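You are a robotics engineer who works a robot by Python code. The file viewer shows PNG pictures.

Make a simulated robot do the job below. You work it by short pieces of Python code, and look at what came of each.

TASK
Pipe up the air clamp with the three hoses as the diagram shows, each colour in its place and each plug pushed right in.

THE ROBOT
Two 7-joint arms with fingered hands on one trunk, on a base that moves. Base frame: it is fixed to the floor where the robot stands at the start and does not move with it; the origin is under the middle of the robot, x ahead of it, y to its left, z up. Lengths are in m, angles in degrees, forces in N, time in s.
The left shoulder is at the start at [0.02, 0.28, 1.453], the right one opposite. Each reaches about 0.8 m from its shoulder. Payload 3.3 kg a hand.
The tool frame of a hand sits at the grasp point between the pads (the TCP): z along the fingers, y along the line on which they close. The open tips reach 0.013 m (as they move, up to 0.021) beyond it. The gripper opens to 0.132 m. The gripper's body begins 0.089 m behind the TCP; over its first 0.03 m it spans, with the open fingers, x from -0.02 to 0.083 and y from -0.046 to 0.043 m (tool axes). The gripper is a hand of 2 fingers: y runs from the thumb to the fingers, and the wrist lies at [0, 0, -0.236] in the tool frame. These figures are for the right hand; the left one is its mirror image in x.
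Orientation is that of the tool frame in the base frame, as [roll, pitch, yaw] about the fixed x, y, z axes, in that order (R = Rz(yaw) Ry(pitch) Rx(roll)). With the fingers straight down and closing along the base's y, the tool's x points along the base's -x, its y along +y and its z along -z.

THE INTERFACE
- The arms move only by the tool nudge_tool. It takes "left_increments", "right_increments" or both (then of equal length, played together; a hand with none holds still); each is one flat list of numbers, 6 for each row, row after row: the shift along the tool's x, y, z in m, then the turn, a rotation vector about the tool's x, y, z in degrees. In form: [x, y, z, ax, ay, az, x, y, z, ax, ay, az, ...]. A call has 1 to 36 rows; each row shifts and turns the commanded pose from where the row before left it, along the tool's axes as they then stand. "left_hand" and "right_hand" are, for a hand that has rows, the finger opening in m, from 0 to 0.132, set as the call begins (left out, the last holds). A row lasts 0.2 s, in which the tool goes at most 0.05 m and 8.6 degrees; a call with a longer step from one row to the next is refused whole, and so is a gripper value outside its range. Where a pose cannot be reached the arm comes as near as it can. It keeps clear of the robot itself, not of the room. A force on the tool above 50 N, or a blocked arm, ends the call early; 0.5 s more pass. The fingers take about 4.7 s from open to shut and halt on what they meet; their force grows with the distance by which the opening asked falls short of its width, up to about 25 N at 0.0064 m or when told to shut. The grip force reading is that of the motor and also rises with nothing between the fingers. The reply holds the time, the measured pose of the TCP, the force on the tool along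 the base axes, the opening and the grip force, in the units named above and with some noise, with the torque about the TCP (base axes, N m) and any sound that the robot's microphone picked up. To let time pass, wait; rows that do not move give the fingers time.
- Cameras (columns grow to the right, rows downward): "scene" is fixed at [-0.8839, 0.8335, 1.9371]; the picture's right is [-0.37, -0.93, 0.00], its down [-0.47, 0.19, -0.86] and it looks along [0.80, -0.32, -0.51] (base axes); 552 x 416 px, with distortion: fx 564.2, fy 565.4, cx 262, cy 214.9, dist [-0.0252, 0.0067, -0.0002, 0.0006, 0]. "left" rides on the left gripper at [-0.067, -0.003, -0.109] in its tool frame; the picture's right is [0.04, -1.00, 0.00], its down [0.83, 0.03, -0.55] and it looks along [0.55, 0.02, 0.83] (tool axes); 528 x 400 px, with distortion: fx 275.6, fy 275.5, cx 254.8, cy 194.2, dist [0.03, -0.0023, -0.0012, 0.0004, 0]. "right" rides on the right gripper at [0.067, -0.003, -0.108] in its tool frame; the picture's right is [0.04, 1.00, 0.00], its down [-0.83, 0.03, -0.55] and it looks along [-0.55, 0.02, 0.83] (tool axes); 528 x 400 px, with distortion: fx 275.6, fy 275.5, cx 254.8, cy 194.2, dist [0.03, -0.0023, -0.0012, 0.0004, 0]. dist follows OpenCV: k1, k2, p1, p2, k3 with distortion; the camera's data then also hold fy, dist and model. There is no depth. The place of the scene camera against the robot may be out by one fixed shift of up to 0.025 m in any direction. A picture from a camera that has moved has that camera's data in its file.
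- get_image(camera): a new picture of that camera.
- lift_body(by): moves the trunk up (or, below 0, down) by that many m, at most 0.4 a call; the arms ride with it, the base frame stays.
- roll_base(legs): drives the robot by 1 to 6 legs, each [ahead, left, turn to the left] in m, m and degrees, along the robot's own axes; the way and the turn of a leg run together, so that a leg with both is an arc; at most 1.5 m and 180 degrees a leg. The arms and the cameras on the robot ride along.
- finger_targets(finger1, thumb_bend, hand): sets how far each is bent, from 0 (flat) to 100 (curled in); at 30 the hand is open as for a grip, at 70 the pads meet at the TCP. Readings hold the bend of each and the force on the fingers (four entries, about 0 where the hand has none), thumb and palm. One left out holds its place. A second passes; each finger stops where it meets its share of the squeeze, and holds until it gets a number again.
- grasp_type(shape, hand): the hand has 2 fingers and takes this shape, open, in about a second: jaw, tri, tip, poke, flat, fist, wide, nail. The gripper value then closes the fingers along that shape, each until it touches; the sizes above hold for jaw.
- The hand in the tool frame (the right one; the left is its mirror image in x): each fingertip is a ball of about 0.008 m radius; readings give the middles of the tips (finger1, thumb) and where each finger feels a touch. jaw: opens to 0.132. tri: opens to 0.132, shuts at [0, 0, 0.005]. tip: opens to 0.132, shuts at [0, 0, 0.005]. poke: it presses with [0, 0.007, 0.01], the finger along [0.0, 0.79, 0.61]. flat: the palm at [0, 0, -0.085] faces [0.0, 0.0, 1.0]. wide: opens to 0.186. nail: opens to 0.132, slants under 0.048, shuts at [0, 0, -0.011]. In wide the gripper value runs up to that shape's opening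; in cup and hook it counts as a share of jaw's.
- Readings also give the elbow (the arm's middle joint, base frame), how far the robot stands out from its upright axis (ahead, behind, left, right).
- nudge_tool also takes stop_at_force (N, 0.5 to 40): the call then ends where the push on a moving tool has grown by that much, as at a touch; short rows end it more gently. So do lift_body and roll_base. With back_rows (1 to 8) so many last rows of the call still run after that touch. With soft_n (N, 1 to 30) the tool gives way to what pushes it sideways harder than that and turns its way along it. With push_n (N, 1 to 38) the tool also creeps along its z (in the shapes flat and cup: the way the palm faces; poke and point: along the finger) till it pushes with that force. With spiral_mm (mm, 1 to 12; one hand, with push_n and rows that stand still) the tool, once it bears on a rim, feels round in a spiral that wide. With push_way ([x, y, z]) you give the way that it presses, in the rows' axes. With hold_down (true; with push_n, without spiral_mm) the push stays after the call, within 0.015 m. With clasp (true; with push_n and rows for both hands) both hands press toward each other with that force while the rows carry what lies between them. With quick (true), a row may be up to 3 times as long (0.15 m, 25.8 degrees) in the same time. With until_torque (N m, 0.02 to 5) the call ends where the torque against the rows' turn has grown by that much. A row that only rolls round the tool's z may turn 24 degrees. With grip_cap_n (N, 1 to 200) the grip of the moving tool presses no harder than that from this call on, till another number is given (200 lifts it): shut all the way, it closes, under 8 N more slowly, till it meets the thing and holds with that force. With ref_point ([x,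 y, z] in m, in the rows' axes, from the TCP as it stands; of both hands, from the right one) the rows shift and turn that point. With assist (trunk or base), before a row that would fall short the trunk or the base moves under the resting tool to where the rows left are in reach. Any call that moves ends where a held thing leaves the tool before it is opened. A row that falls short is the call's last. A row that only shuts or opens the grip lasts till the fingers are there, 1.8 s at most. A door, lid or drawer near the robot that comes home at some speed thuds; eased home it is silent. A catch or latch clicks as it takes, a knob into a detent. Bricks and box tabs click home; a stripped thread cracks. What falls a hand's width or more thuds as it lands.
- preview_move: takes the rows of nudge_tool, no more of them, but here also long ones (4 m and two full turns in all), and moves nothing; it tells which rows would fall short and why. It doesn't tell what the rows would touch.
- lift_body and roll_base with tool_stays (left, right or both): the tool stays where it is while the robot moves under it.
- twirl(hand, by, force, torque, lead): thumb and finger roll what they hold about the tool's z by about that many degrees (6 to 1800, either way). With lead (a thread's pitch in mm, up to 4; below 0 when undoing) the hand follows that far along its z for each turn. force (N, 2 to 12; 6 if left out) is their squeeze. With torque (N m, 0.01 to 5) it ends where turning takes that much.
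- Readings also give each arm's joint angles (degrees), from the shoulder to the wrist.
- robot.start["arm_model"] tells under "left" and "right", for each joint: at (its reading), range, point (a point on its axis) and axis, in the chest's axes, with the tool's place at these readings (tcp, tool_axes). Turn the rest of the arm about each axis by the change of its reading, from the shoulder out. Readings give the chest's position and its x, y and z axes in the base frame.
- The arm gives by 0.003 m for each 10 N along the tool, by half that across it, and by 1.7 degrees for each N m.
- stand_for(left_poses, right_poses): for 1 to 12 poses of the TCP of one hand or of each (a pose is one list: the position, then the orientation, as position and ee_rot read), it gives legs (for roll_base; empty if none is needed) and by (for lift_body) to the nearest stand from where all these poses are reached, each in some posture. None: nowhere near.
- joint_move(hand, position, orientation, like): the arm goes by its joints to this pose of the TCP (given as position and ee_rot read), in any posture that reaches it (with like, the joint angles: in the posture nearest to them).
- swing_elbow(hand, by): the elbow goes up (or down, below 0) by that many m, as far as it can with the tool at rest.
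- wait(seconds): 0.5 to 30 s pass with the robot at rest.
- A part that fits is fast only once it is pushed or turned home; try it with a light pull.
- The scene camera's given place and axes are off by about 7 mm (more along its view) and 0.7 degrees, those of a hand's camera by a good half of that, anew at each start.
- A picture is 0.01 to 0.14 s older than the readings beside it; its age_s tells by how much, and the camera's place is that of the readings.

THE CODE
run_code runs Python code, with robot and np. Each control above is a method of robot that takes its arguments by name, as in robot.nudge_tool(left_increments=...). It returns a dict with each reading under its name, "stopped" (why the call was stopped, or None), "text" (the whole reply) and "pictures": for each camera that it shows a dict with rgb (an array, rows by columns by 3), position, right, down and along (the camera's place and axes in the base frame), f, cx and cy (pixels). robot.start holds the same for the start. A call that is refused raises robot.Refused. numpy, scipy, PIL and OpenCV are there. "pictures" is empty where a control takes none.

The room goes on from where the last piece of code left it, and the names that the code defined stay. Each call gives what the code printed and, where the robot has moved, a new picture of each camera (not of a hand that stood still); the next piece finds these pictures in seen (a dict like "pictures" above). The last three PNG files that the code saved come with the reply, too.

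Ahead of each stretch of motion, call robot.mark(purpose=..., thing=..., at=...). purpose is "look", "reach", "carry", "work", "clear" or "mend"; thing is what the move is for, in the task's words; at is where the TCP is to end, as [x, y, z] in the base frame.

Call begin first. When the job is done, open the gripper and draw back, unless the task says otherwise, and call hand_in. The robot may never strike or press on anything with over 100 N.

Request:
begin()

```text
The code runs in /workdir/runs/start0.
time_s: 0.0
left_position: [0.343, 0.3271, 1.326]
left_ee_rot: [-179.9, -0.1, 180.0]
left_ft_force: [-0.1, -0.1, 0.2]
left_wrist_torque: [-0.01, -0.02, 0.02]
left_gripper_width: 0.1319
left_gripper_force: 0.0
left_shape: jaw
left_bend: [30.0, 30.0]
left_finger forces: [0.0, 0.0, 0.0, 0.0, 0.1, 0.1]
left_fingertips: [[0.0003, 0.0728, 0.005], [-0.0006, -0.0753, 0.0053]]
left_joint angles: [-27.5, 143.8, 40.2, 114.2, -66.2, 40.1, -115.2]
left_elbow: [0.1543, 0.4394, 1.6594]
right_position: [0.3468, -0.0093, 1.3601]
right_ee_rot: [-179.9, -0.1, -179.9]
right_ft_force: [0.2, 0.5, 0.2]
right_wrist_torque: [-0.01, -0.04, 0.0]
right_gripper_width: 0.1318
right_gripper_force: 0.1
right_shape: jaw
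right_bend: [30.0, 30.0]
right_finger forces: [0.0, 0.0, 0.0, 0.0, 0.1, 0.0]
right_fingertips: [[0.0001, 0.0743, 0.0051], [0.0005, -0.0742, 0.0045]]
right_joint angles: [133.4, -11.9, -102.7, 71.9, -83.8, 47.0, 81.5]
right_elbow: [0.2286, -0.192, 1.6413]
trunk travel left (down, up): [-0.734, 0.026]
robot x, y, heading: [-0.0009, -0.0016, 0.3]
stands out: [0.434, 0.28, 0.514, 0.339]
chest position: [0.0047, 0.0024, 1.4529]
chest axes: [[1.0, 0.0, -0.0032], [0.0, 1.0, -0.0017], [0.0032, 0.0017, 1.0]]
at 0 s; pictures: scene, right, left
```

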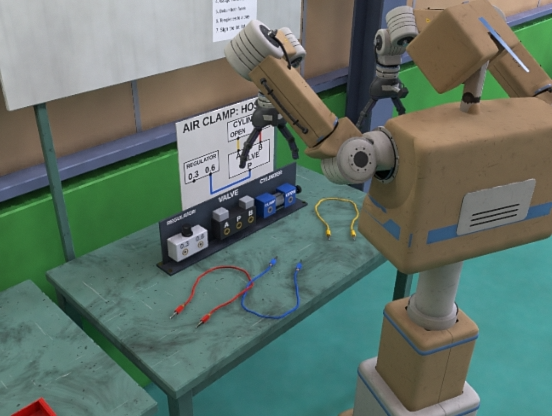

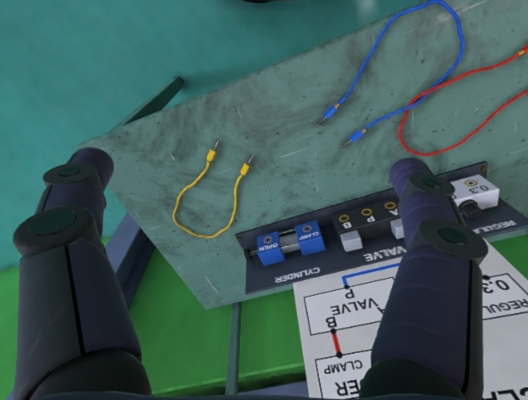

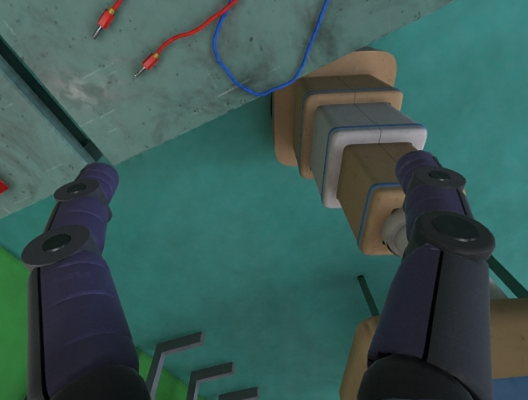

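```python
import cv2, json
from PIL import Image
print(robot.start.keys())
for k,v in robot.start['pictures'].items():
    print(k,{a:b for a,b in v.items() if a!='rgb'})
print(robot.start['arm_model'])
def up(img,box=None,s=3,name='a.png'):
    if box: img=img[box[1]:box[3],box[0]:box[2]]
    Image.fromarray(cv2.resize(img,None,fx=s,fy=s,interpolation=cv2.INTER_CUBIC)).save(name)
P0=robot.start['pictures']
up(P0['scene']['rgb'],(140,80,380,340),4,'a.png')
up(P0['right']['rgb'][::-1,::-1].copy(),None,2.5,'b.png')
up(P0['left']['rgb'],None,2,'c.png')
```

```text
dict_keys(['stopped', 'text', 'time_s', 'left_position', 'left_ee_rot', 'left_ft_force', 'left_wrist_torque', 'left_gripper_width', 'left_gripper_force', 'left_shape', 'left_bend', 'left_finger forces', 'left_fingertips', 'left_joint angles', 'left_elbow', 'right_position', 'right_ee_rot', 'right_ft_force', 'right_wrist_torque', 'right_gripper_width', 'right_gripper_force', 'right_shape', 'right_bend', 'right_finger forces', 'right_fingertips', 'right_joint angles', 'right_elbow', 'trunk travel left (down, up)', 'robot x, y, heading', 'stands out', 'chest position', 'chest axes', 'pictures', 'arm_model'])
scene {'position': array([-0.8839,  0.8335,  1.9371]), 'right': array([-0.3676, -0.93  ,  0.    ]), 'down': array([-0.4745,  0.1876, -0.86  ]), 'along': array([ 0.7998, -0.3162, -0.5103]), 'f': 564.2, 'cx': 262.0, 'cy': 214.9, 'fy': 565.4, 'dist': array([-0.0252,  0.0067, -0.0002,  0.0006,  0.    ]), 'model': 'radial', 'age_s': 0.047}
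right {'position': array([ 0.2813, -0.0118,  1.4688]), 'right': array([-4.230e-02,  9.992e-01,  3.000e-04]), 'down': array([0.8334, 0.0351, 0.5517]), 'along': array([ 0.5511,  0.0236, -0.8341]), 'f': 275.6, 'cx': 254.8, 'cy': 194.2, 'fy': 275.5, 'dist': array([ 0.03  , -0.0023, -0.0012,  0.0004,  0.    ]), 'model': 'radial', 'age_s': 0.019}
left {'position': array([0.4098, 0.3248, 1.4356]), 'right': array([-0.0394, -0.9992,  0.0013]), 'down': array([-0.8321,  0.0335,  0.5536]), 'along': array([-0.5533,  0.0207, -0.8328]), 'f': 275.6, 'cx': 254.8, 'cy': 194.2, 'fy': 275.5, 'dist': array([ 0.03  , -0.0023, -0.0012,  0.0004,  0.    ]), 'model': 'radial', 'age_s': 0.034}
{'left': {'at': [-27.52, 143.76, 40.15, 114.22, -66.24, 40.11, -115.21], 'range': [[-66.0, 170.0], [-23.0, 147.0], [-147.0, 147.0], [2.0, 144.0], [-84.0, 84.0], [-115.0, 115.0], [-172.0, 172.0]], 'point': [[0.0153, 0.2117, 0.0013], [0.0153, 0.2778, 0.0014], [0.0477, 0.3293, 0.0641], [0.1474, 0.4349, 0.21], [0.291, 0.3022, 0.1677], [0.3326, 0.3218, 0.1138], [0.3329, 0.3219, 0.0588]], 'axis': [[0.0, -1.0, -0.0017], [0.8883, 0.0008, -0.4593], [-0.3704, -0.5899, -0.7175], [0.3652, 0.6177, -0.6965], [-0.6881, -0.3247, -0.6489], [-0.4266, 0.9044, -0.0001], [-0.0055, -0.0025, 1.0]], 'slides': [False, False, False, False, False, False, False], 'tcp': [0.3339, 0.3224, -0.1225], 'tool_axes': [[-1.0, -0.0007, -0.0055], [-0.0007, 1.0, 0.0025], [0.0055, 0.0025, -1.0]]}, 'right': {'at': [133.43, -11.88, -102.68, 71.86, -83.78, 46.96, 81.45], 'range': [[-66.0, 170.0], [-23.0, 147.0], [-147.0, 147.0], [2.0, 144.0], [-84.0, 84.0], [-115.0, 115.0], [-172.0, 172.0]], 'point': [[0.0153, -0.2166, 0.0006], [0.0153, -0.2826, 0.0005], [0.0772, -0.2648, 0.0595], [0.2218, -0.196, 0.1888], [0.2856, -0.0065, 0.1955], [0.337, -0.0141, 0.1474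], [0.3373, -0.014, 0.0924]], 'axis': [[0.0, -1.0, -0.0017], [0.6897, 0.0012, -0.7241], [0.7085, 0.2048, 0.6753], [-0.7056, 0.2137, 0.6756], [0.6715, -0.1027, 0.7339], [0.1484, 0.9889, 0.0027], [0.0048, 0.002, -1.0]], 'slides': [False, False, False, False, False, False, False], 'tcp': [0.3382, -0.0136, -0.0889], 'tool_axes': [[-1.0, -0.0002, -0.0048], [-0.0002, 1.0, 0.002], [0.0048, 0.002, -1.0]]}}
at 0 s; pictures: a.png, b.png, c.png
```

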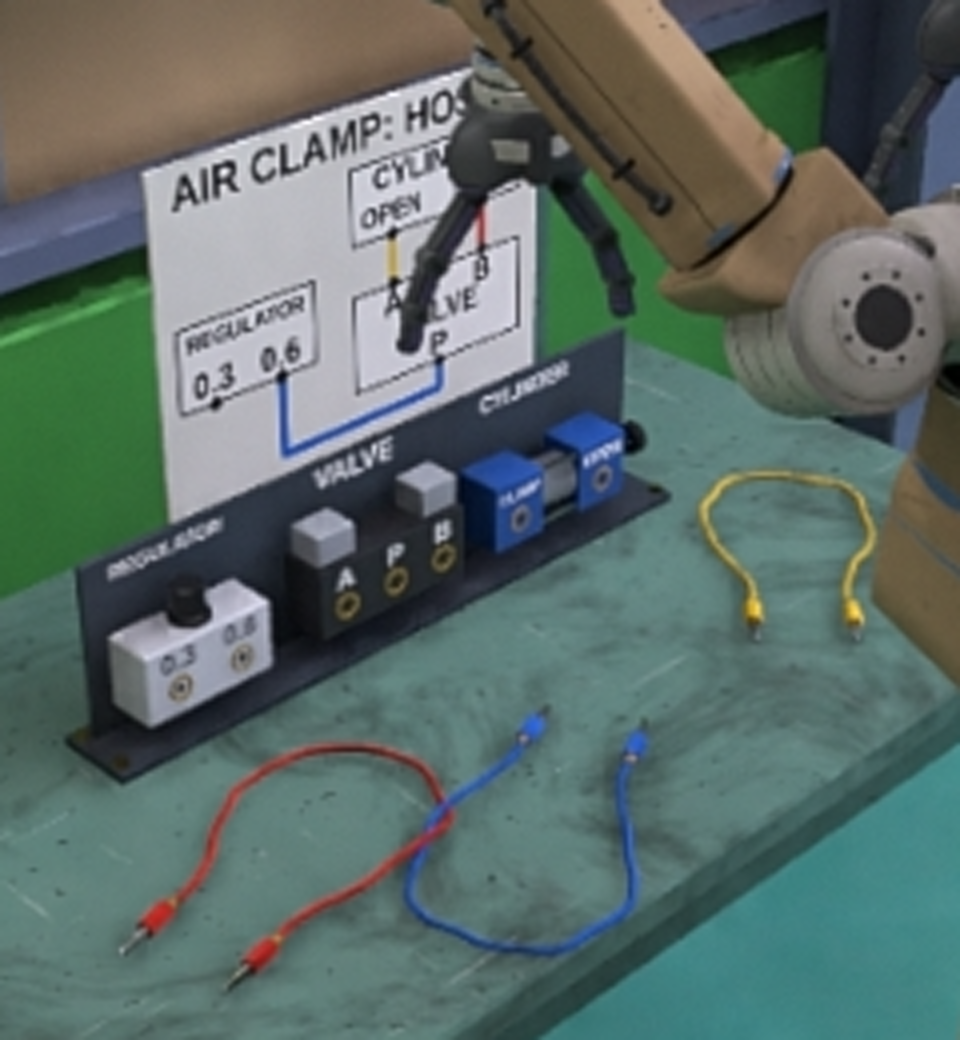

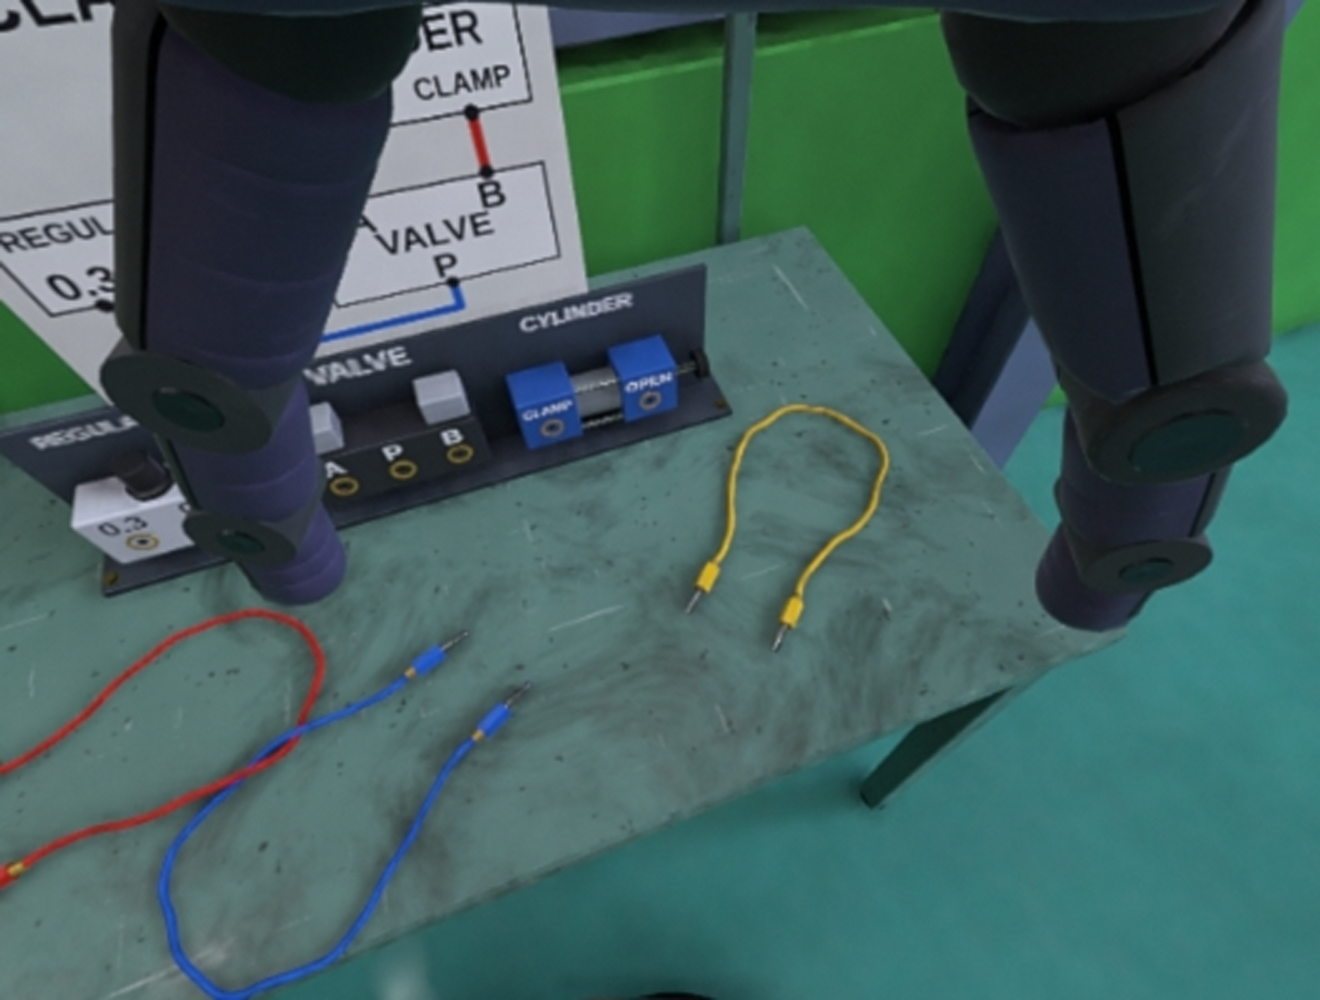

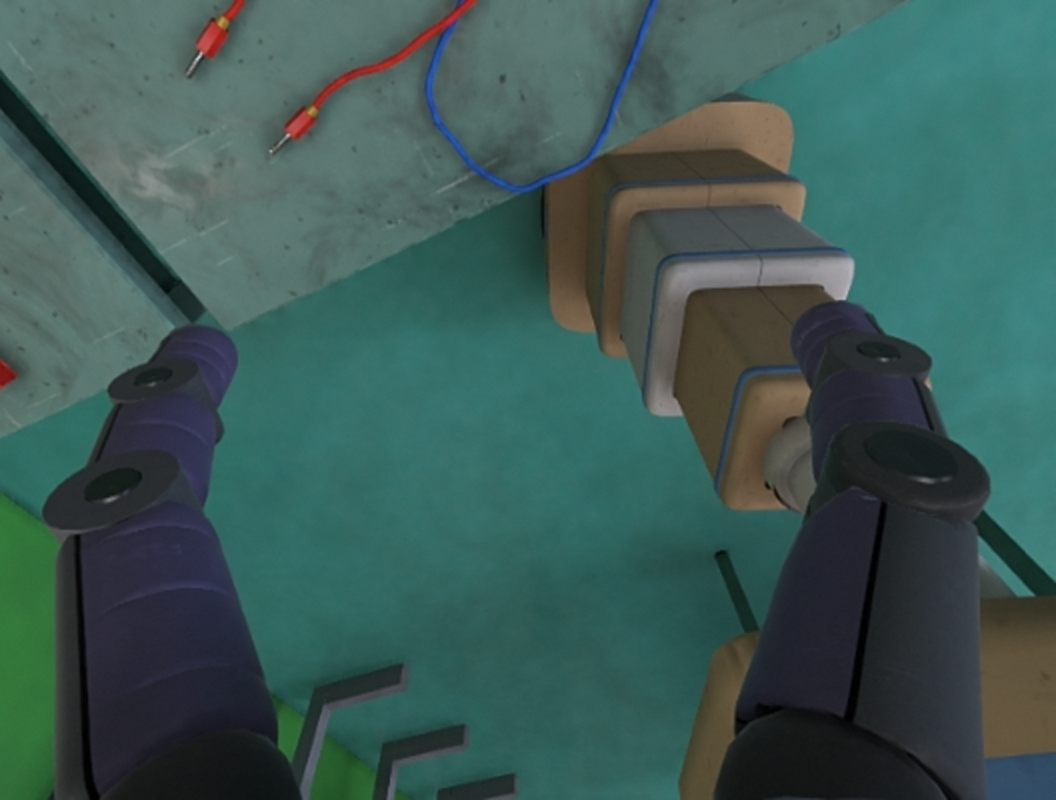

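```python
from scipy.spatial.transform import Rotation as Rot
def grab(cam,n=6):
    ims=[];ps=[]
    for i in range(n):
        r=robot.get_image(camera=cam); p=r['pictures'][cam]; ims.append(p['rgb'].astype(np.float32)); ps.append(p)
    p=dict(p); p['rgb']=np.clip(np.mean(ims,0),0,255).astype(np.uint8)
    for k in ['position','right','down','along']:
        p[k]=np.mean([q[k] for q in ps],0)
    return p
def KD(p): return np.array([[p['f'],0,p['cx']],[0,p['fy'],p['cy']],[0,0,1.]]),np.array(p['dist'],float)
def RC(p):
    M=np.array([p['right'],p['down'],p['along']]).T
    u,s,vt=np.linalg.svd(M); return u@vt
def ray(p,uv):
    K,D=KD(p); x=cv2.undistortPoints(np.array([[uv]],float),K,D)[0,0]
    d=RC(p)@np.array([x[0],x[1],1]); return np.array(p['position']),d/np.linalg.norm(d)
def proj(p,X):
    K,D=KD(p); X=np.atleast_2d(np.array(X,float)); Xc=(X-p['position'])@RC(p)
    return cv2.projectPoints(Xc,np.zeros(3),np.zeros(3),K,D)[0][:,0].squeeze()
def tri(obs):
    A=np.zeros((3,3));b=np.zeros(3);rs=[]
    for p,uv in obs:
        o,d=ray(p,uv);M=np.eye(3)-np.outer(d,d);A+=M;b+=M@o;rs.append((o,M))
    X=np.linalg.solve(A,b); return X,[float(np.linalg.norm(M@(X-o))) for o,M in rs]
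def onz(p,uv,z):
    o,d=ray(p,uv); return o+d*(z-o[2])/d[2]
def zoom(p,box,s,name,pts=None,grid=10):
    img=p['rgb'] if isinstance(p,dict) else p
    x0,y0,x1,y1=box
    im=cv2.resize(img[y0:y1,x0:x1],None,fx=s,fy=s,interpolation=cv2.INTER_CUBIC).copy()
    if grid:
        for x in range((x0//grid+1)*grid,x1,grid):
            X=int((x-x0+.5)*s); cv2.line(im,(X,0),(X,8),(255,255,0),1); 
            if (x//grid)%2==0 or s*grid>50: cv2.putText(im,str(x),(X-12,20),0,.4,(255,255,0),1)
        for y in range((y0//grid+1)*grid,y1,grid):
            Y=int((y-y0+.5)*s); cv2.line(im,(0,Y),(8,Y),(255,255,0),1); cv2.putText(im,str(y),(10,Y+4),0,.4,(255,255,0),1)
    if pts is not None:
        for u,v in np.atleast_2d(pts):
            cv2.drawMarker(im,(int((u-x0+.5)*s),int((v-y0+.5)*s)),(255,0,255),cv2.MARKER_CROSS,9,1)
    Image.fromarray(im).save(name)
np.set_printoptions(precision=4,suppress=True)
S0=grab('scene',8);R0=grab('right',8);L0=grab('left',8)
print(robot.get_image(camera='scene')['text'])
zoom(S0,(150,170,320,285),7,'a.png')
zoom(R0,(225,150,528,300),4,'b.png')
zoom(R0,(300,0,528,170),5,'c.png')
```

```text
taken
at 0 s; pictures: a.png, b.png, c.png
```

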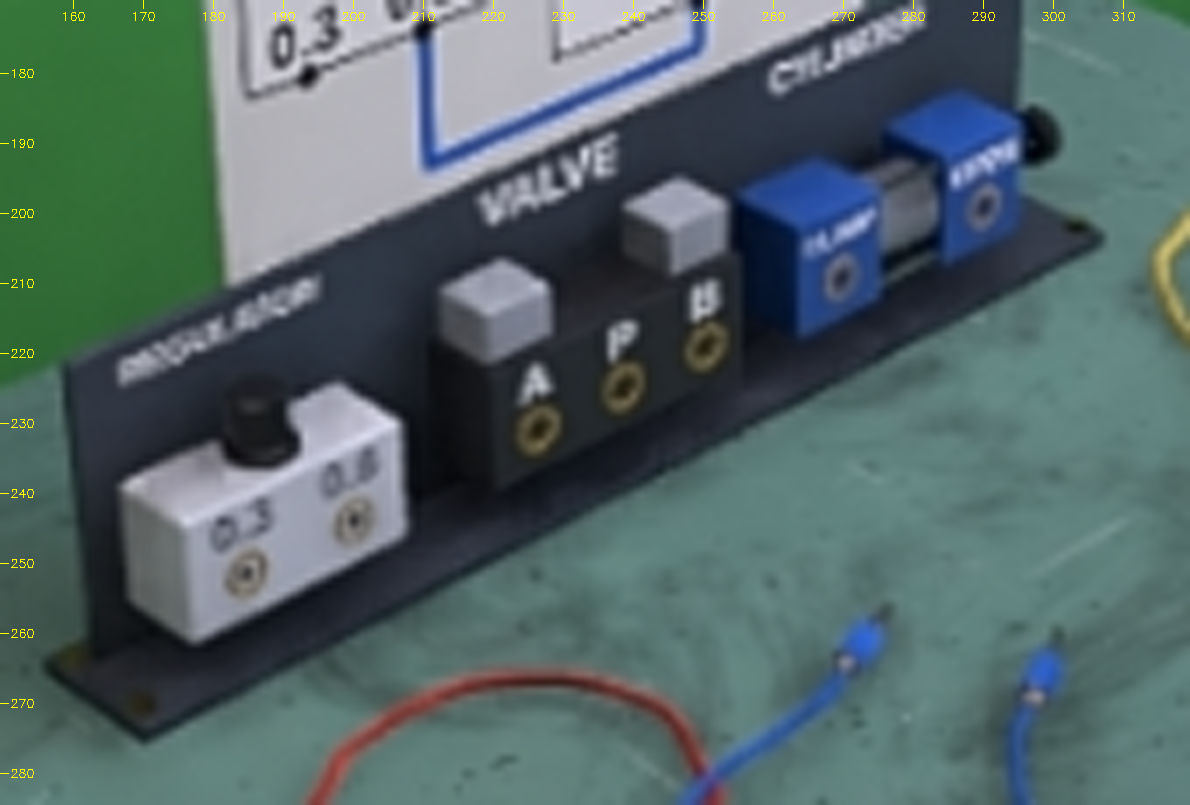

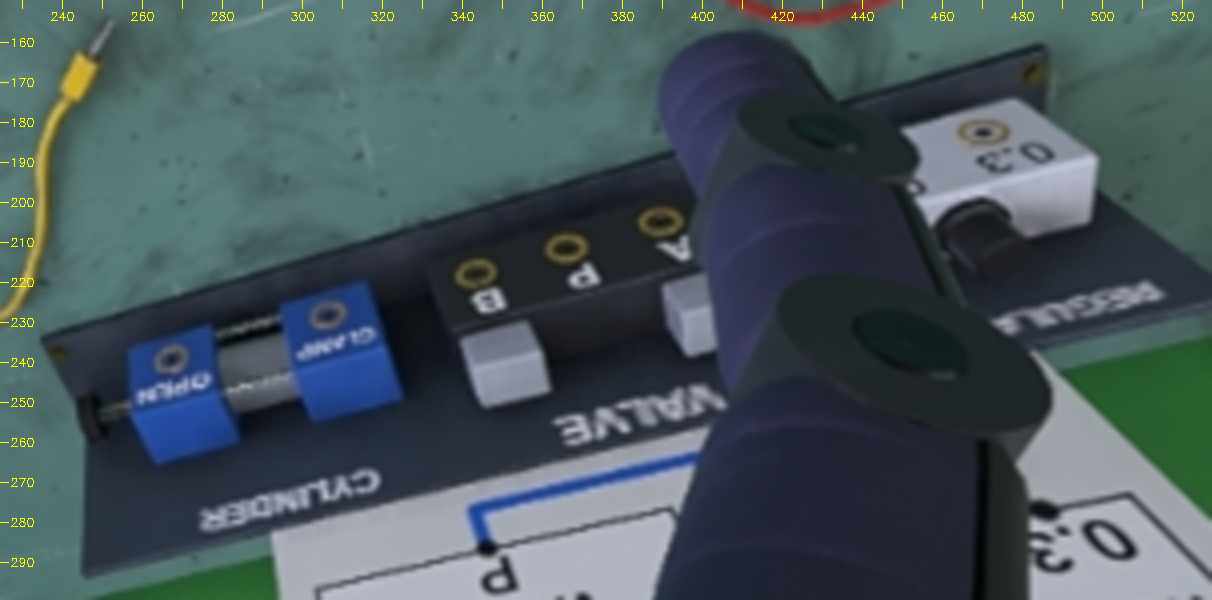

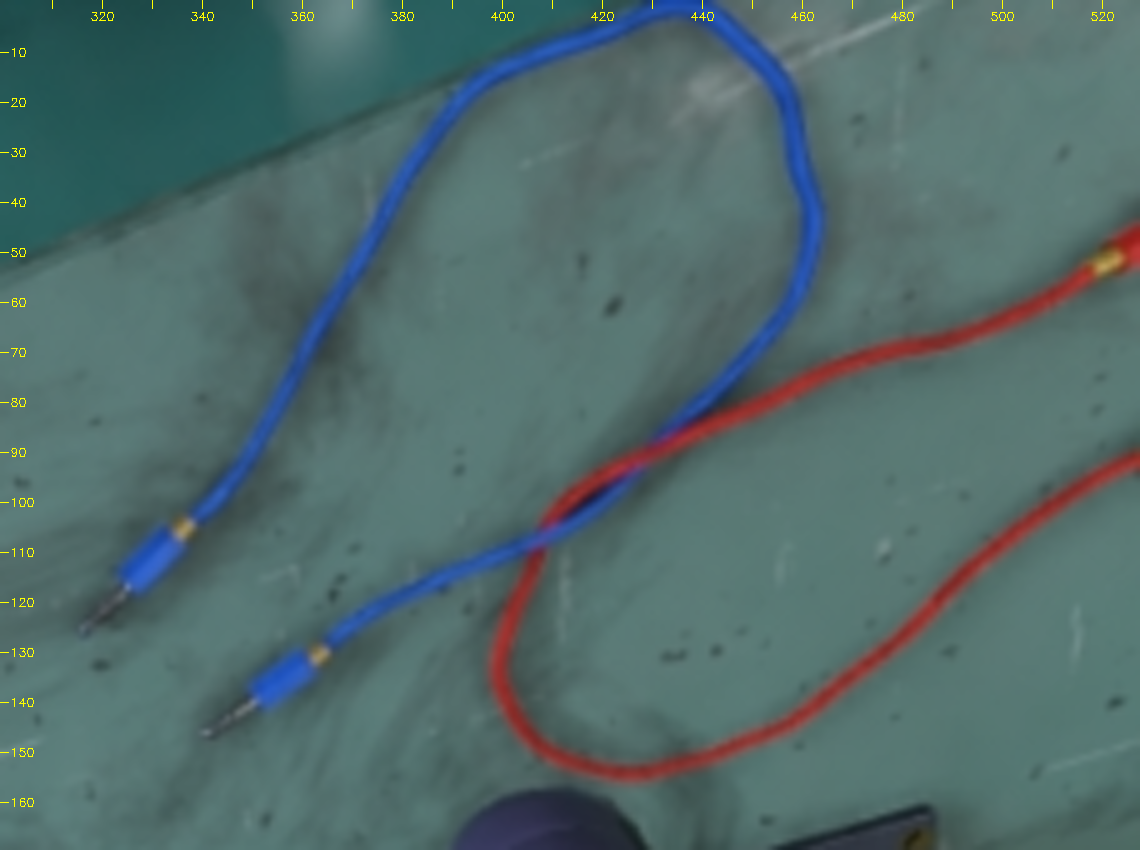

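```python
zoom(S0,(160,190,370,335),6,'a.png')
zoom(R0,(160,125,280,250),8,'b.png')
zoom(L0,(80,0,250,100),7,'c.png')
ports_s={'03':(184.7,251.3),'06':(200.1,243.9),'A':(226.4,230.8),'P':(238.5,224.7),'B':(250.3,218.7),'CL':(269.7,209.2),'OP':(290,198.9)}
ports_r={'03':(470.4,182.4),'A':(389.6,204.8),'P':(366,211.4),'B':(343.4,217.7),'CL':(306.3,228.2),'OP':(267.4,239.1)}
for k in ports_r: print(k,tri([(S0,ports_s[k]),(R0,ports_r[k])]))
print(tri([(S0,(170.3,274.5)),(R0,(485.5,161.5))]),tri([(S0,(307,203)),(R0,(235,233.5))]))
print(tri([(S0,(272.8,260.8)),(R0,(355.7,135.3))]),tri([(S0,(298.7,265)),(R0,(329.7,111.7))]))
```

```text
03 (array([0.603 , 0.511 , 0.9064]), [0.0040263202605024945, 0.004026320260502558])
A (array([0.6759, 0.3456, 0.9039]), [0.0033248601176724983, 0.003324860117672389])
P (array([0.6999, 0.2931, 0.9027]), [0.003383368954455072, 0.0033833689544550283])
B (array([0.7232, 0.2404, 0.9022]), [0.0034843437942329056, 0.0034843437942328023])
CL (array([0.7645, 0.1494, 0.8999]), [0.003032425141504537, 0.0030324251415045707])
OP (array([0.8102, 0.0475, 0.8984]), [0.003280171058485963, 0.003280171058486165])
(array([0.5742, 0.5703, 0.8503]), [0.0037513203833307892, 0.003751320383330512]) (array([ 0.8455, -0.0448,  0.8418]), [0.005138544671586366, 0.005138544671586345])
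(array([0.5169, 0.2372, 0.8549]), [0.004934519136781894, 0.0049345191367820215]) (array([0.4648, 0.1666, 0.8545]), [0.005296779844359849, 0.0052967798443596505])
at 0 s; pictures: a.png, b.png, c.png
```

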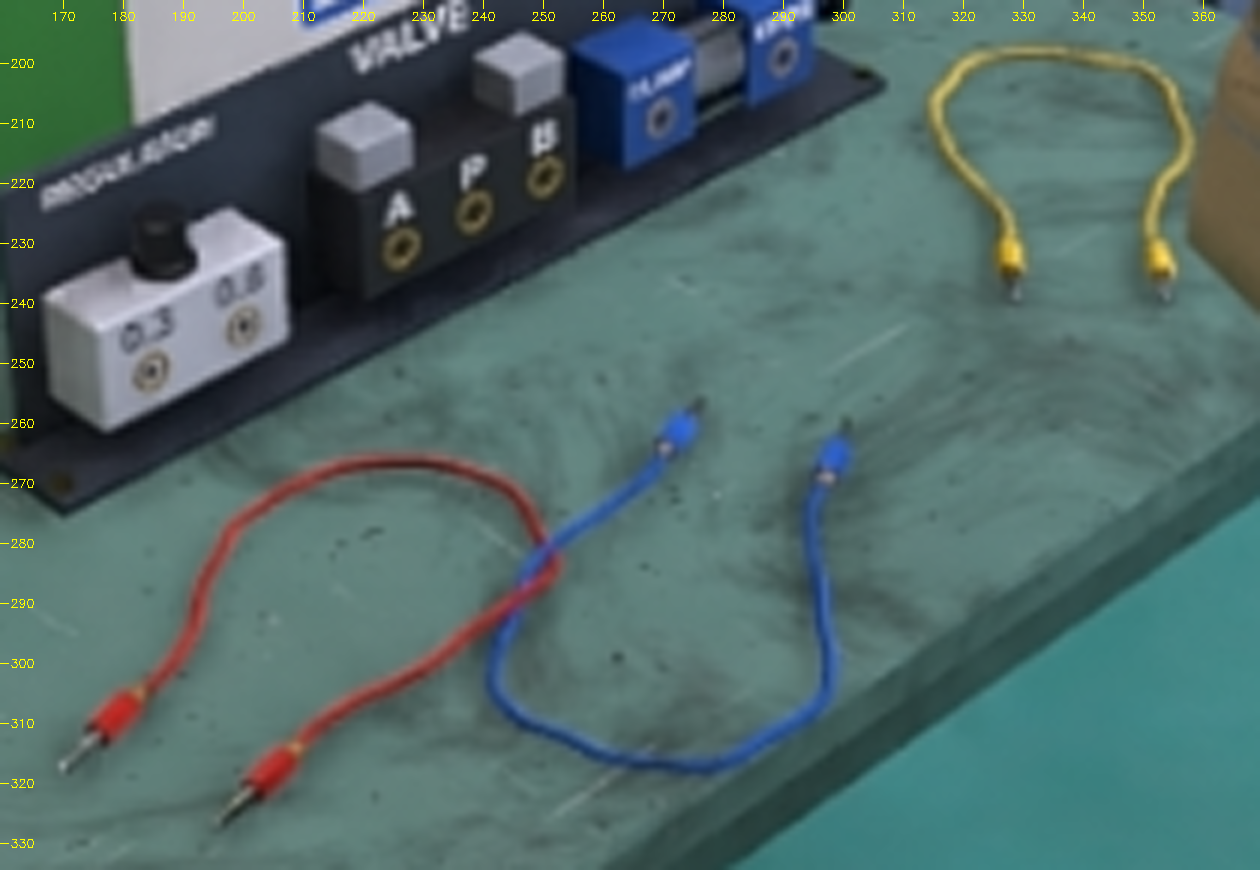

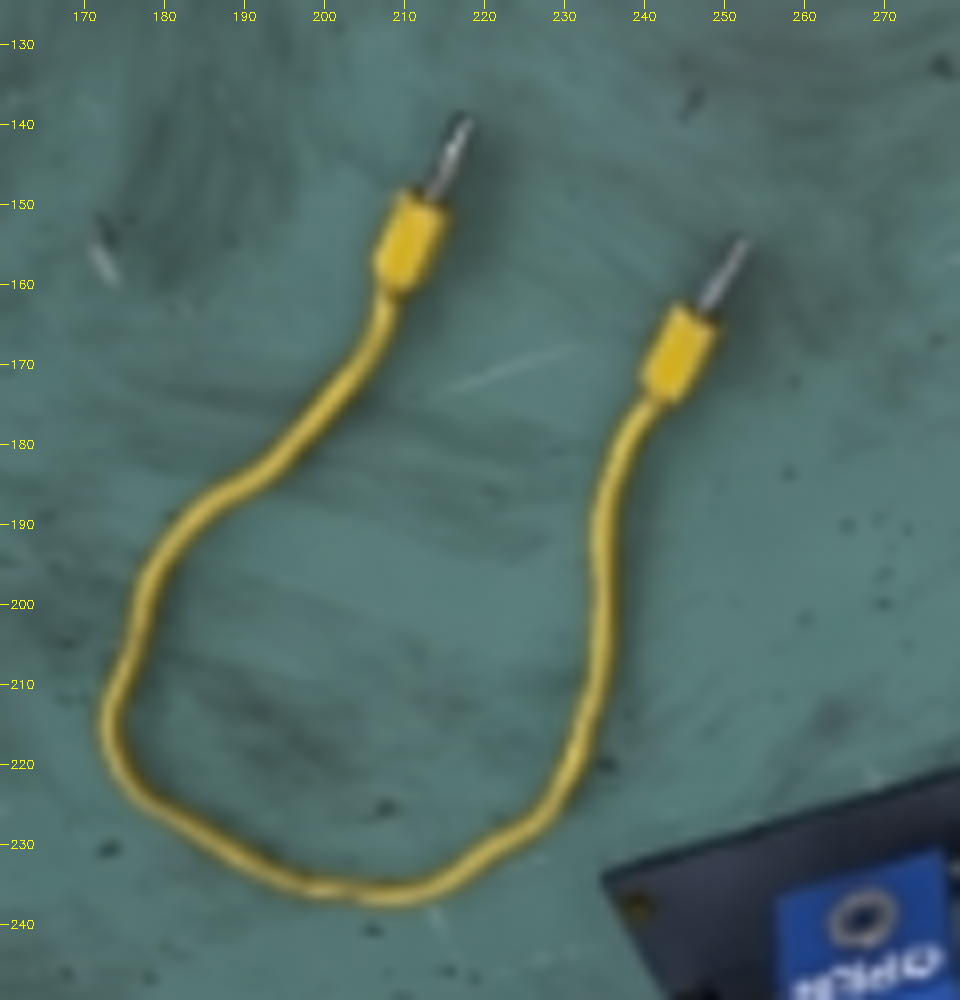

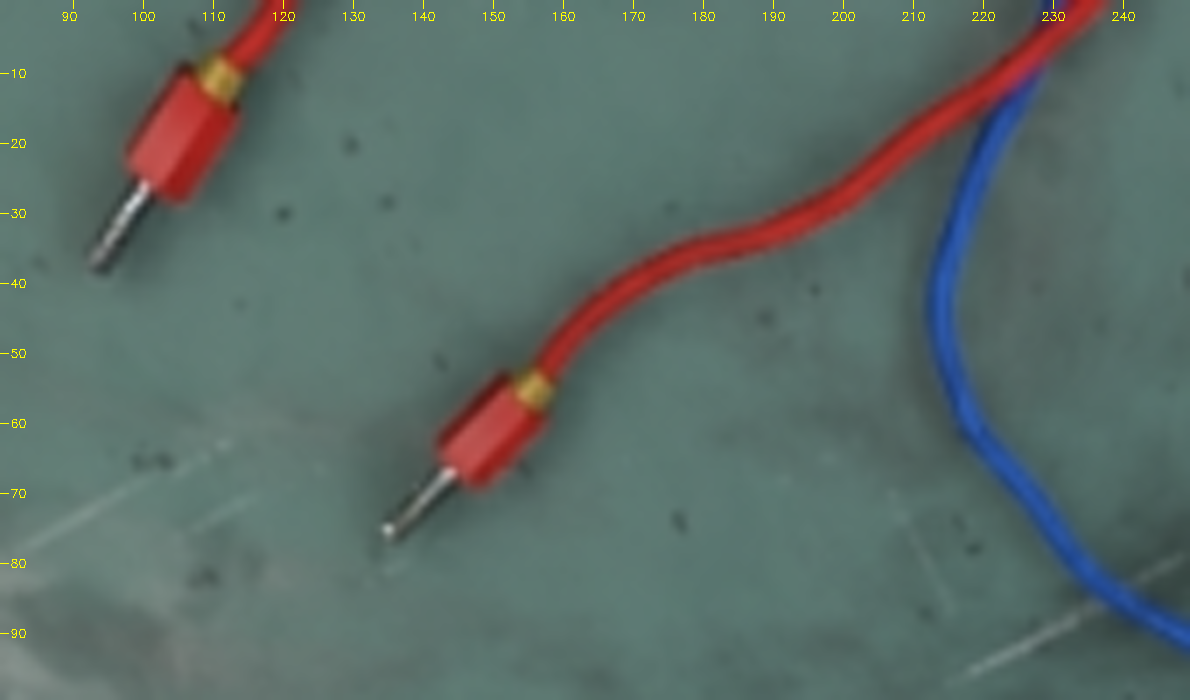

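```python
from scipy.optimize import least_squares
OBS=[] # (cam, pic, name, uv, sigma)
for k,v in ports_s.items(): OBS.append(('scene',S0,k,v,.4))
for k,v in ports_r.items(): OBS.append(('right',R0,k,v,.4))
def add(cam,p,d,s=.5):
    for k,v in d.items(): OBS.append((cam,p,k,v,s))
add('scene',S0,{'pB1':(272.8,260.8),'pB2':(298.7,265),'pY1':(328,232.2),'pY2':(353,232.5),'pR2':(178.7,308.6),'pR1':(204.7,317.7),'c1':(170.3,274.5),'c2':(307,203)})
add('right',R0,{'pB1':(355.7,135.3),'pB2':(329.7,111.7),'pY1':(244.3,168.8),'pY2':(210.6,154.7),'c1':(485.5,161.5),'c2':(235,233.5),'pR1c':(520.5,51.8)})
add('scene',S0,{'pR1c':(208.6,314.3),'pR2c':(182.7,305)})
add('left',L0,{'pR2':(105.6,18.4),'pR1':(149.9,61.2),'pR1c':(155.6,55.2),'pR2c':(111,10.8)})
def corr(p,c):
    q=dict(p); R=RC(p); R2=R@Rot.from_rotvec(c[3:]).as_matrix()
    q['position']=np.array(p['position'])+R@c[:3]; q['right'],q['down'],q['along']=R2.T; return q
PORTS=['03','06','A','P','B','CL','OP']
CAL={'scene':np.zeros(6),'right':np.zeros(6),'left':np.zeros(6)}
PRI=[] # (name, axis, value, sigma)
def BA(verbose=True):
    global PT,CAL,ZP
    names=sorted({o[2] for o in OBS})
    x0=[CAL[c] for c in ['scene','right','left']]
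    for n in names:
        ob=[(o[1],o[3]) for o in OBS if o[2]==n]
        x0.append(onz(*ob[0],0.9 if n in PORTS else .855))
    x0.append([.855,.9,np.radians(24),.76]); x0=np.concatenate(x0)
    def un(x):
        return {c:x[6*i:6*i+6] for i,c in enumerate(['scene','right','left'])},{n:x[18+3*i:21+3*i] for i,n in enumerate(names)},x[-4:]
    def f(x):
        C,P,g=un(x); r=[]; cache={}
        for cam,p,n,uv,s in OBS:
            if id(p) not in cache: cache[id(p)]=corr(p,C[cam])
            r+=list((proj(cache[id(p)],P[n])-uv)/s)
        r+=list(C['scene'][:3]/.012)+list(C['scene'][3:]/np.radians(.5))
        for c in ['right','left']: r+=list(C[c][:3]/.0025)+list(C[c][3:]/np.radians(.28))
        for n in names:
            if n[0]=='p': r.append((P[n][2]-g[0])/.0007)
            if n in PORTS: r+=[(P[n][2]-g[1])/.0003,(P[n][0]*np.cos(g[2])+P[n][1]*np.sin(g[2])-g[3])/.0005]
        for n,a,v,s in PRI: r.append((P[n]@np.array(a)-v)/s)
        return np.array(r)
    s=least_squares(f,x0,x_scale=.001); CAL,PT,ZP=un(s.x)
    if verbose:
        print('cost',s.cost,len(s.fun),'g',ZP,np.degrees(ZP[2]))
        for c in CAL: print(c,CAL[c][:3],np.degrees(CAL[c][3:]))
        for n in PT: print(n,PT[n])
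    return s
s=BA()
Rc=corr(R0,CAL['right']);Lc=corr(L0,CAL['left']);Sc=corr(S0,CAL['scene']);z=ZP[0]
for n,p,tip,col in [('B1',Rc,(340.3,146.7),(363.3,130.3)),('B2',Rc,(315.5,126),(336.3,105)),('Y1',Rc,(252.8,154.5),(241,175)),('Y2',Rc,(217.8,139),(208,161)),('R1',Lc,(134.6,76.2),(155.6,55.2)),('R2',Lc,(93.2,37.8),(111,10.8))]:
    a=onz(p,tip,z);b=onz(p,col,z);d=a-b;print(n,a,b,np.linalg.norm(d),np.linalg.norm(a-PT['p'+n]),np.degrees(np.arctan2(d[1],d[0])))
# top-down map
def topmap(p,z,xr=(0.1,1.0),yr=(-.35,.8),res=.001):
    xs=np.arange(xr[1],xr[0],-res);ys=np.arange(yr[1],yr[0],-res)
    X,Y=np.meshgrid(xs,ys,indexing='ij');uv=proj(p,np.c_[X.ravel(),Y.ravel(),np.full(X.size,z)]).reshape(*X.shape,2).astype(np.float32)
    im=cv2.remap(p['rgb'],uv[...,0],uv[...,1],cv2.INTER_CUBIC)
    st=.1 if res>.0004 else .02
    for x in np.arange(np.ceil(xr[0]/st)*st,xr[1],st):
        r=int((xr[1]-x)/res);cv2.line(im,(0,r),(12,r),(255,255,0));cv2.putText(im,'%.2f'%x,(14,r+4),0,.4,(255,255,0))
    for y in np.arange(np.ceil(yr[0]/st)*st,yr[1],st):
        c=int((yr[1]-y)/res);cv2.line(im,(c,0),(c,12),(255,255,0));cv2.putText(im,'%.2f'%y,(c-12,25),0,.4,(255,255,0))
    return im
Image.fromarray(topmap(Sc,z-.004)).save('a.png');Image.fromarray(topmap(Rc,z-.004)).save('b.png')
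```

```text
cost 6.299977773492959 108 g [0.8584 0.9112 0.403  0.754 ] 23.088878427604474
scene [-0.0002  0.0034 -0.0071] [ 0.2108  0.2274 -0.0229]
right [0.0006 0.0018 0.0012] [-0.1937  0.0546  0.2666]
left [0.0009 0.0015 0.0011] [-0.2293  0.1468 -0.0356]
03 [0.6038 0.5064 0.9113]
06 [0.6288 0.4475 0.9112]
A [0.6742 0.3409 0.9112]
B [0.719  0.236  0.9112]
CL [0.7575 0.1458 0.9112]
OP [0.8003 0.0454 0.9112]
P [0.6967 0.2884 0.9112]
c1 [0.5757 0.5658 0.8554]
c2 [ 0.8333 -0.0454  0.8564]
pB1 [0.5174 0.234  0.8587]
pB2 [0.465  0.1636 0.8586]
pR1 [0.3307 0.5235 0.8583]
pR1c [0.3403 0.5096 0.8583]
pR2 [0.3988 0.5828 0.8582]
pR2c [0.4094 0.5692 0.8584]
pY1 [ 0.6139 -0.0222  0.8583]
pY2 [ 0.5785 -0.1045  0.8583]
B1 [0.5466 0.2051 0.8584] [0.5047 0.2489 0.8584] 0.060642478839138585 0.04111895176879008 -46.289305654294864
B2 [0.4981 0.1379 0.8584] [0.4499 0.1754 0.8584] 0.061095182378538525 0.0419332708289525 -37.83040320157694
Y1 [ 0.5743 -0.0024  0.8584] [ 0.6324 -0.0304  0.8584] 0.06454045187798407 0.04431713391915353 154.30795306832857
Y2 [ 0.5377 -0.0857  0.8584] [ 0.596  -0.1119  0.8584] 0.06388681841336058 0.044916539635014456 155.84641522123482
R1 [0.3055 0.5595 0.8584] [0.3403 0.5101 0.8584] 0.060420547086168536 0.043828281864155105 125.17391980539128
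R2 [0.3708 0.6147 0.8584] [0.4094 0.5694 0.8584] 0.05952651728671033 0.04240693301512583 130.45414510528678
at 0 s; pictures: a.png, b.png
```

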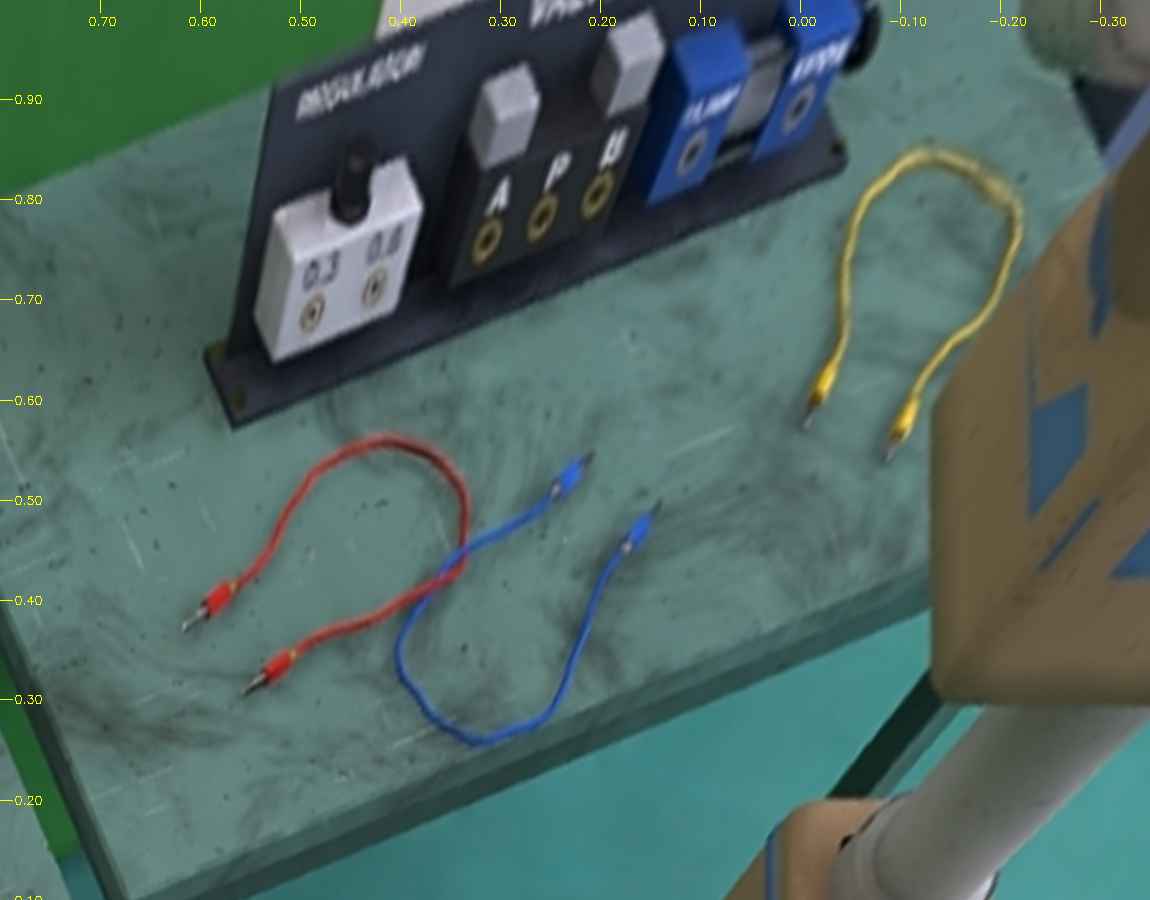

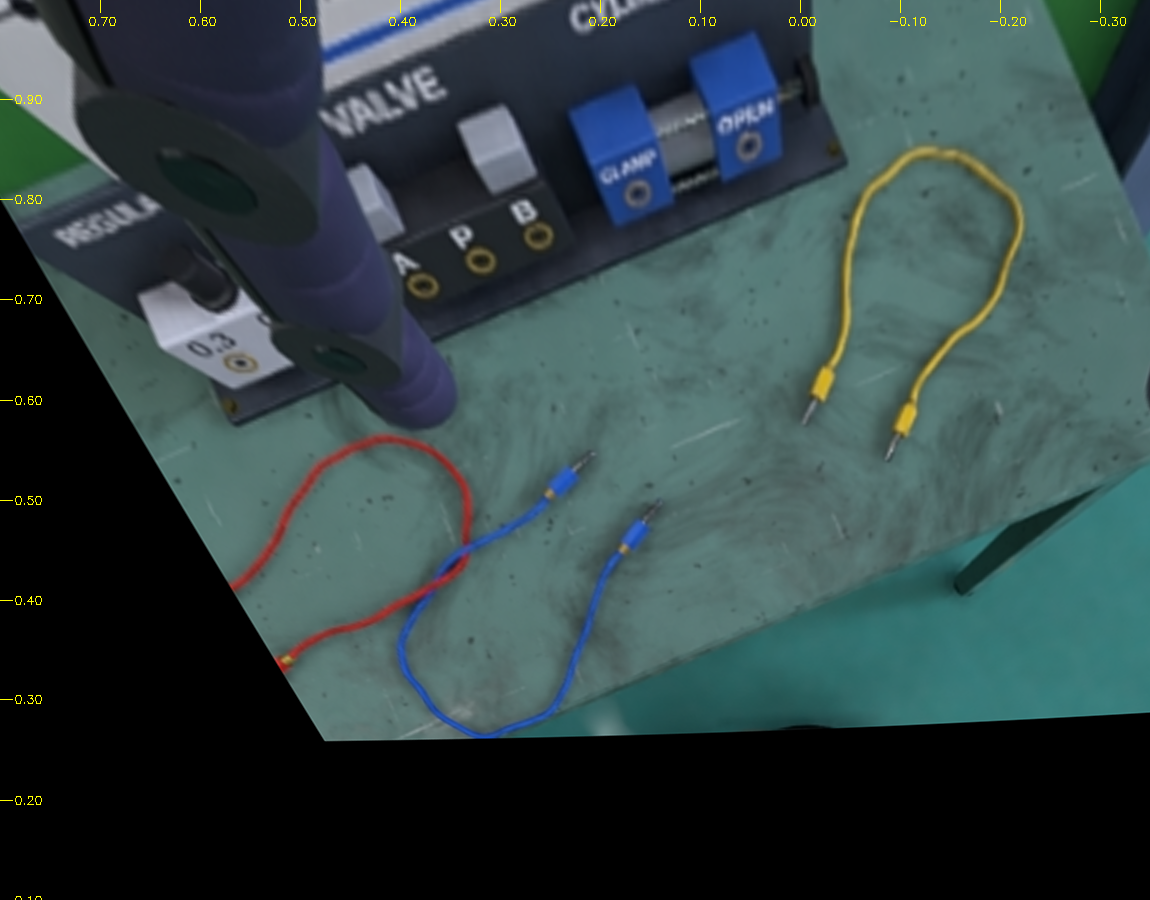

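```python
def onplane(p,uv,n,d0):
    o,d=ray(p,uv);n=np.array(n,float); return o+d*(d0-o@n)/(d@n)
for uv in [(410,272),(358,228),(420,150),(385,122)]: print(uv,onplane(Sc,uv,[0,1,0],.2))
for uv in [(385,305),(437,345),(357,372),(395,405)]: print(uv,onplane(Sc,uv,[0,1,0],.1))
TH=ZP[2];N=np.array([np.cos(TH),np.sin(TH),0]);V=np.array([-np.sin(TH),np.cos(TH),0]);Z=np.array([0,0,1.])
def uvz(X): return np.array([X@N,X@V,X[2]])
def W(u,v,z): return u*N+v*V+z*Z
for uv in [(177,396),(385,262),(47,270)]: print('table',uvz(onz(Sc,uv,.85)))
print('back plate',uvz(tri([(Sc,(295.8,162)),(Rc,(245.5,293))])[0]))
print('P dot',uvz(tri([(Sc,(249.5,169.5)),(Rc,(346.3,286.3))])[0]))
print('board top',uvz(onplane(Sc,(175,123),N,.82)))
AM=robot.start['arm_model']
def fk(side,q):
    m=AM[side];R=np.eye(3);t=np.zeros(3);pts=[]
    for i in range(7):
        a=np.array(m['axis'][i]);a=a/np.linalg.norm(a);p=np.array(m['point'][i]);pts.append(R@p+t)
        Ri=Rot.from_rotvec(a*np.radians(q[i]-m['at'][i])).as_matrix()
        t=R@(p-Ri@p)+t;R=R@Ri
    return R@np.array(m['tcp'])+t,R@np.array(m['tool_axes']),np.array(pts)
def toolR(side,psi,tilt):
    # psi: base yaw of the plug's direction; tilt: fingers lean forward
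    f=np.array([np.cos(np.radians(psi)),np.sin(np.radians(psi)),0]);t=np.radians(tilt)
    z=f*np.sin(t)-Z*np.cos(t);x=f*np.cos(t)+Z*np.sin(t)
    if side=='right': x=-x
    return np.array([x,np.cross(z,x),z]).T
def rpy(R): return Rot.from_matrix(R).as_euler('xyz',degrees=True)
def ik(side,P,R,stand,q0,wq=.002,qref=None):
    x,y,h,zc=stand;Rb=Rot.from_euler('z',h,degrees=True).as_matrix();c=np.array([x,y,zc])+Rb@[.005,.002,0]
    Pl=Rb.T@(P-c);Rl=Rb.T@R;rg=np.array(AM[side]['range']);mid=rg.mean(1);hw=(rg[:,1]-rg[:,0])/2
    def f(q):
        p,r,_=fk(side,q);return np.r_[(p-Pl),.2*Rot.from_matrix(r.T@Rl).as_rotvec(),wq*((q-mid)/hw)**3]
    s=least_squares(f,np.clip(q0,rg[:,0]+.1,rg[:,1]-.1),bounds=(rg[:,0],rg[:,1]),max_nfev=40)
    return s.x,np.linalg.norm(s.fun[:6]),fk(side,s.x)[2]@Rb.T+c
PSI={'B1':-46.3,'B2':-37.8,'Y1':154.3,'Y2':155.8,'R1':125.2,'R2':130.5}
thd=np.degrees(TH)
import time;t0=time.time()
for side,st in [('right',(.15,.25,1.28)),('left',(.15,-.1,1.28))]:
    b=W(st[0],st[1],0);stand=(b[0],b[1],thd,st[2])
    for n in ['R2','R1','B1','B2','Y1','Y2','06','A','B','CL','OP']:
        if n in PSI:P=PT['p'+n];R=toolR(side,PSI[n],28)
        else:P=PT[n]-.018*N;R=toolR(side,thd,28)
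        q,e,pts=ik(side,P,R,stand,np.array(AM[side]['at']));print(side,n,q.round(),round(e,4),uvz(pts[3]).round(2))
print(time.time()-t0)
```

```text
(410, 272) [-0.1272  0.2     1.2453]
(358, 228) [0.0832 0.2    1.231 ]
(420, 150) [-0.0984  0.2     1.5074]
(385, 122) [0.0245 0.2    1.5186]
(385, 305) [0.0696 0.1    0.9766]
(437, 345) [-0.1426  0.1     1.0208]
(357, 372) [0.1582 0.1    0.6449]
(395, 405) [-0.0379  0.1     0.7075]
table [0.3415 0.5825 0.85  ]
table [ 0.3099 -0.2606  0.85  ]
table [1.0597 0.5638 0.85  ]
back plate [ 0.8068 -0.3556  1.0211]
P dot [ 0.8064 -0.1125  1.0706]
board top [0.82   0.1797 1.3187]
right R2 [  78.  -23. -144.   30.  -11.   41.  -11.] 0.0269 [0.42 0.1  1.2 ]
right R1 [ 71. -10. -97.  55. -54.   5. -40.] 0.0 [0.44 0.05 1.18]
right B1 [  87.   -2. -128.   75.  -77.   -8.  150.] 0.0 [0.46 0.   1.25]
right B2 [  91.    6. -135.  108.  -75.  -21.  166.] 0.0001 [ 0.46 -0.04  1.27]
right Y1 [  78.   34. -147.   23.  -50.   68. -121.] 0.041 [ 0.41 -0.18  1.21]
right Y2 [  77.   42. -147.   24.  -57.   66. -136.] 0.0379 [ 0.39 -0.21  1.21]
right 06 [ 78.  -5. -92.  39. -58. -25.  38.] 0.0 [0.45 0.02 1.22]
right A [ 80.  17. -95.  62. -56. -24.  39.] 0.0 [ 0.45 -0.09  1.23]
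right B [ 75.  34. -85.  65. -55. -23.  22.] 0.0 [ 0.42 -0.17  1.22]
right CL [ 72.  42. -80.  57. -52. -15.   7.] 0.0 [ 0.4  -0.2   1.21]
right OP [ 78.  40. -97.  29. -46.  11.  -4.] 0.0 [ 0.41 -0.19  1.23]
left R2 [ -66.  147.   19.  104.  -45.   -9. -172.] 0.1239 [0.41 0.33 1.36]
left R1 [ -66.  147.   21.  118.  -52.  -15. -172.] 0.09 [0.41 0.33 1.36]
left B1 [-66. 147.  27. 116.  -6.  -3.   1.] 0.1097 [0.41 0.33 1.36]
left B2 [-66. 147.  29. 128.  -6. -12.  11.] 0.1215 [0.41 0.33 1.36]
left Y1 [ -66.  147.   51.  122.  -25.    5. -137.] 0.3623 [0.41 0.32 1.37]
left Y2 [ -66.  147.   53.  128.  -23.    5. -129.] 0.3947 [0.41 0.32 1.37]
left 06 [-66. 147.  29.  96. -17.  -8.  58.] 0.0867 [0.41 0.33 1.36]
left A [-66. 147.  37. 103. -18. -11.  61.] 0.1383 [0.41 0.32 1.36]
left B [-66. 147.  43. 108. -18. -12.  63.] 0.2025 [0.41 0.32 1.37]
left CL [-66. 147.  47. 111. -16. -12.  65.] 0.2654 [0.41 0.32 1.37]
left OP [-66. 147.  51. 114. -15. -11.  66.] 0.3421 [0.41 0.32 1.37]
0.9817519187927246
at 0 s; pictures: none, as the robot has not moved
```

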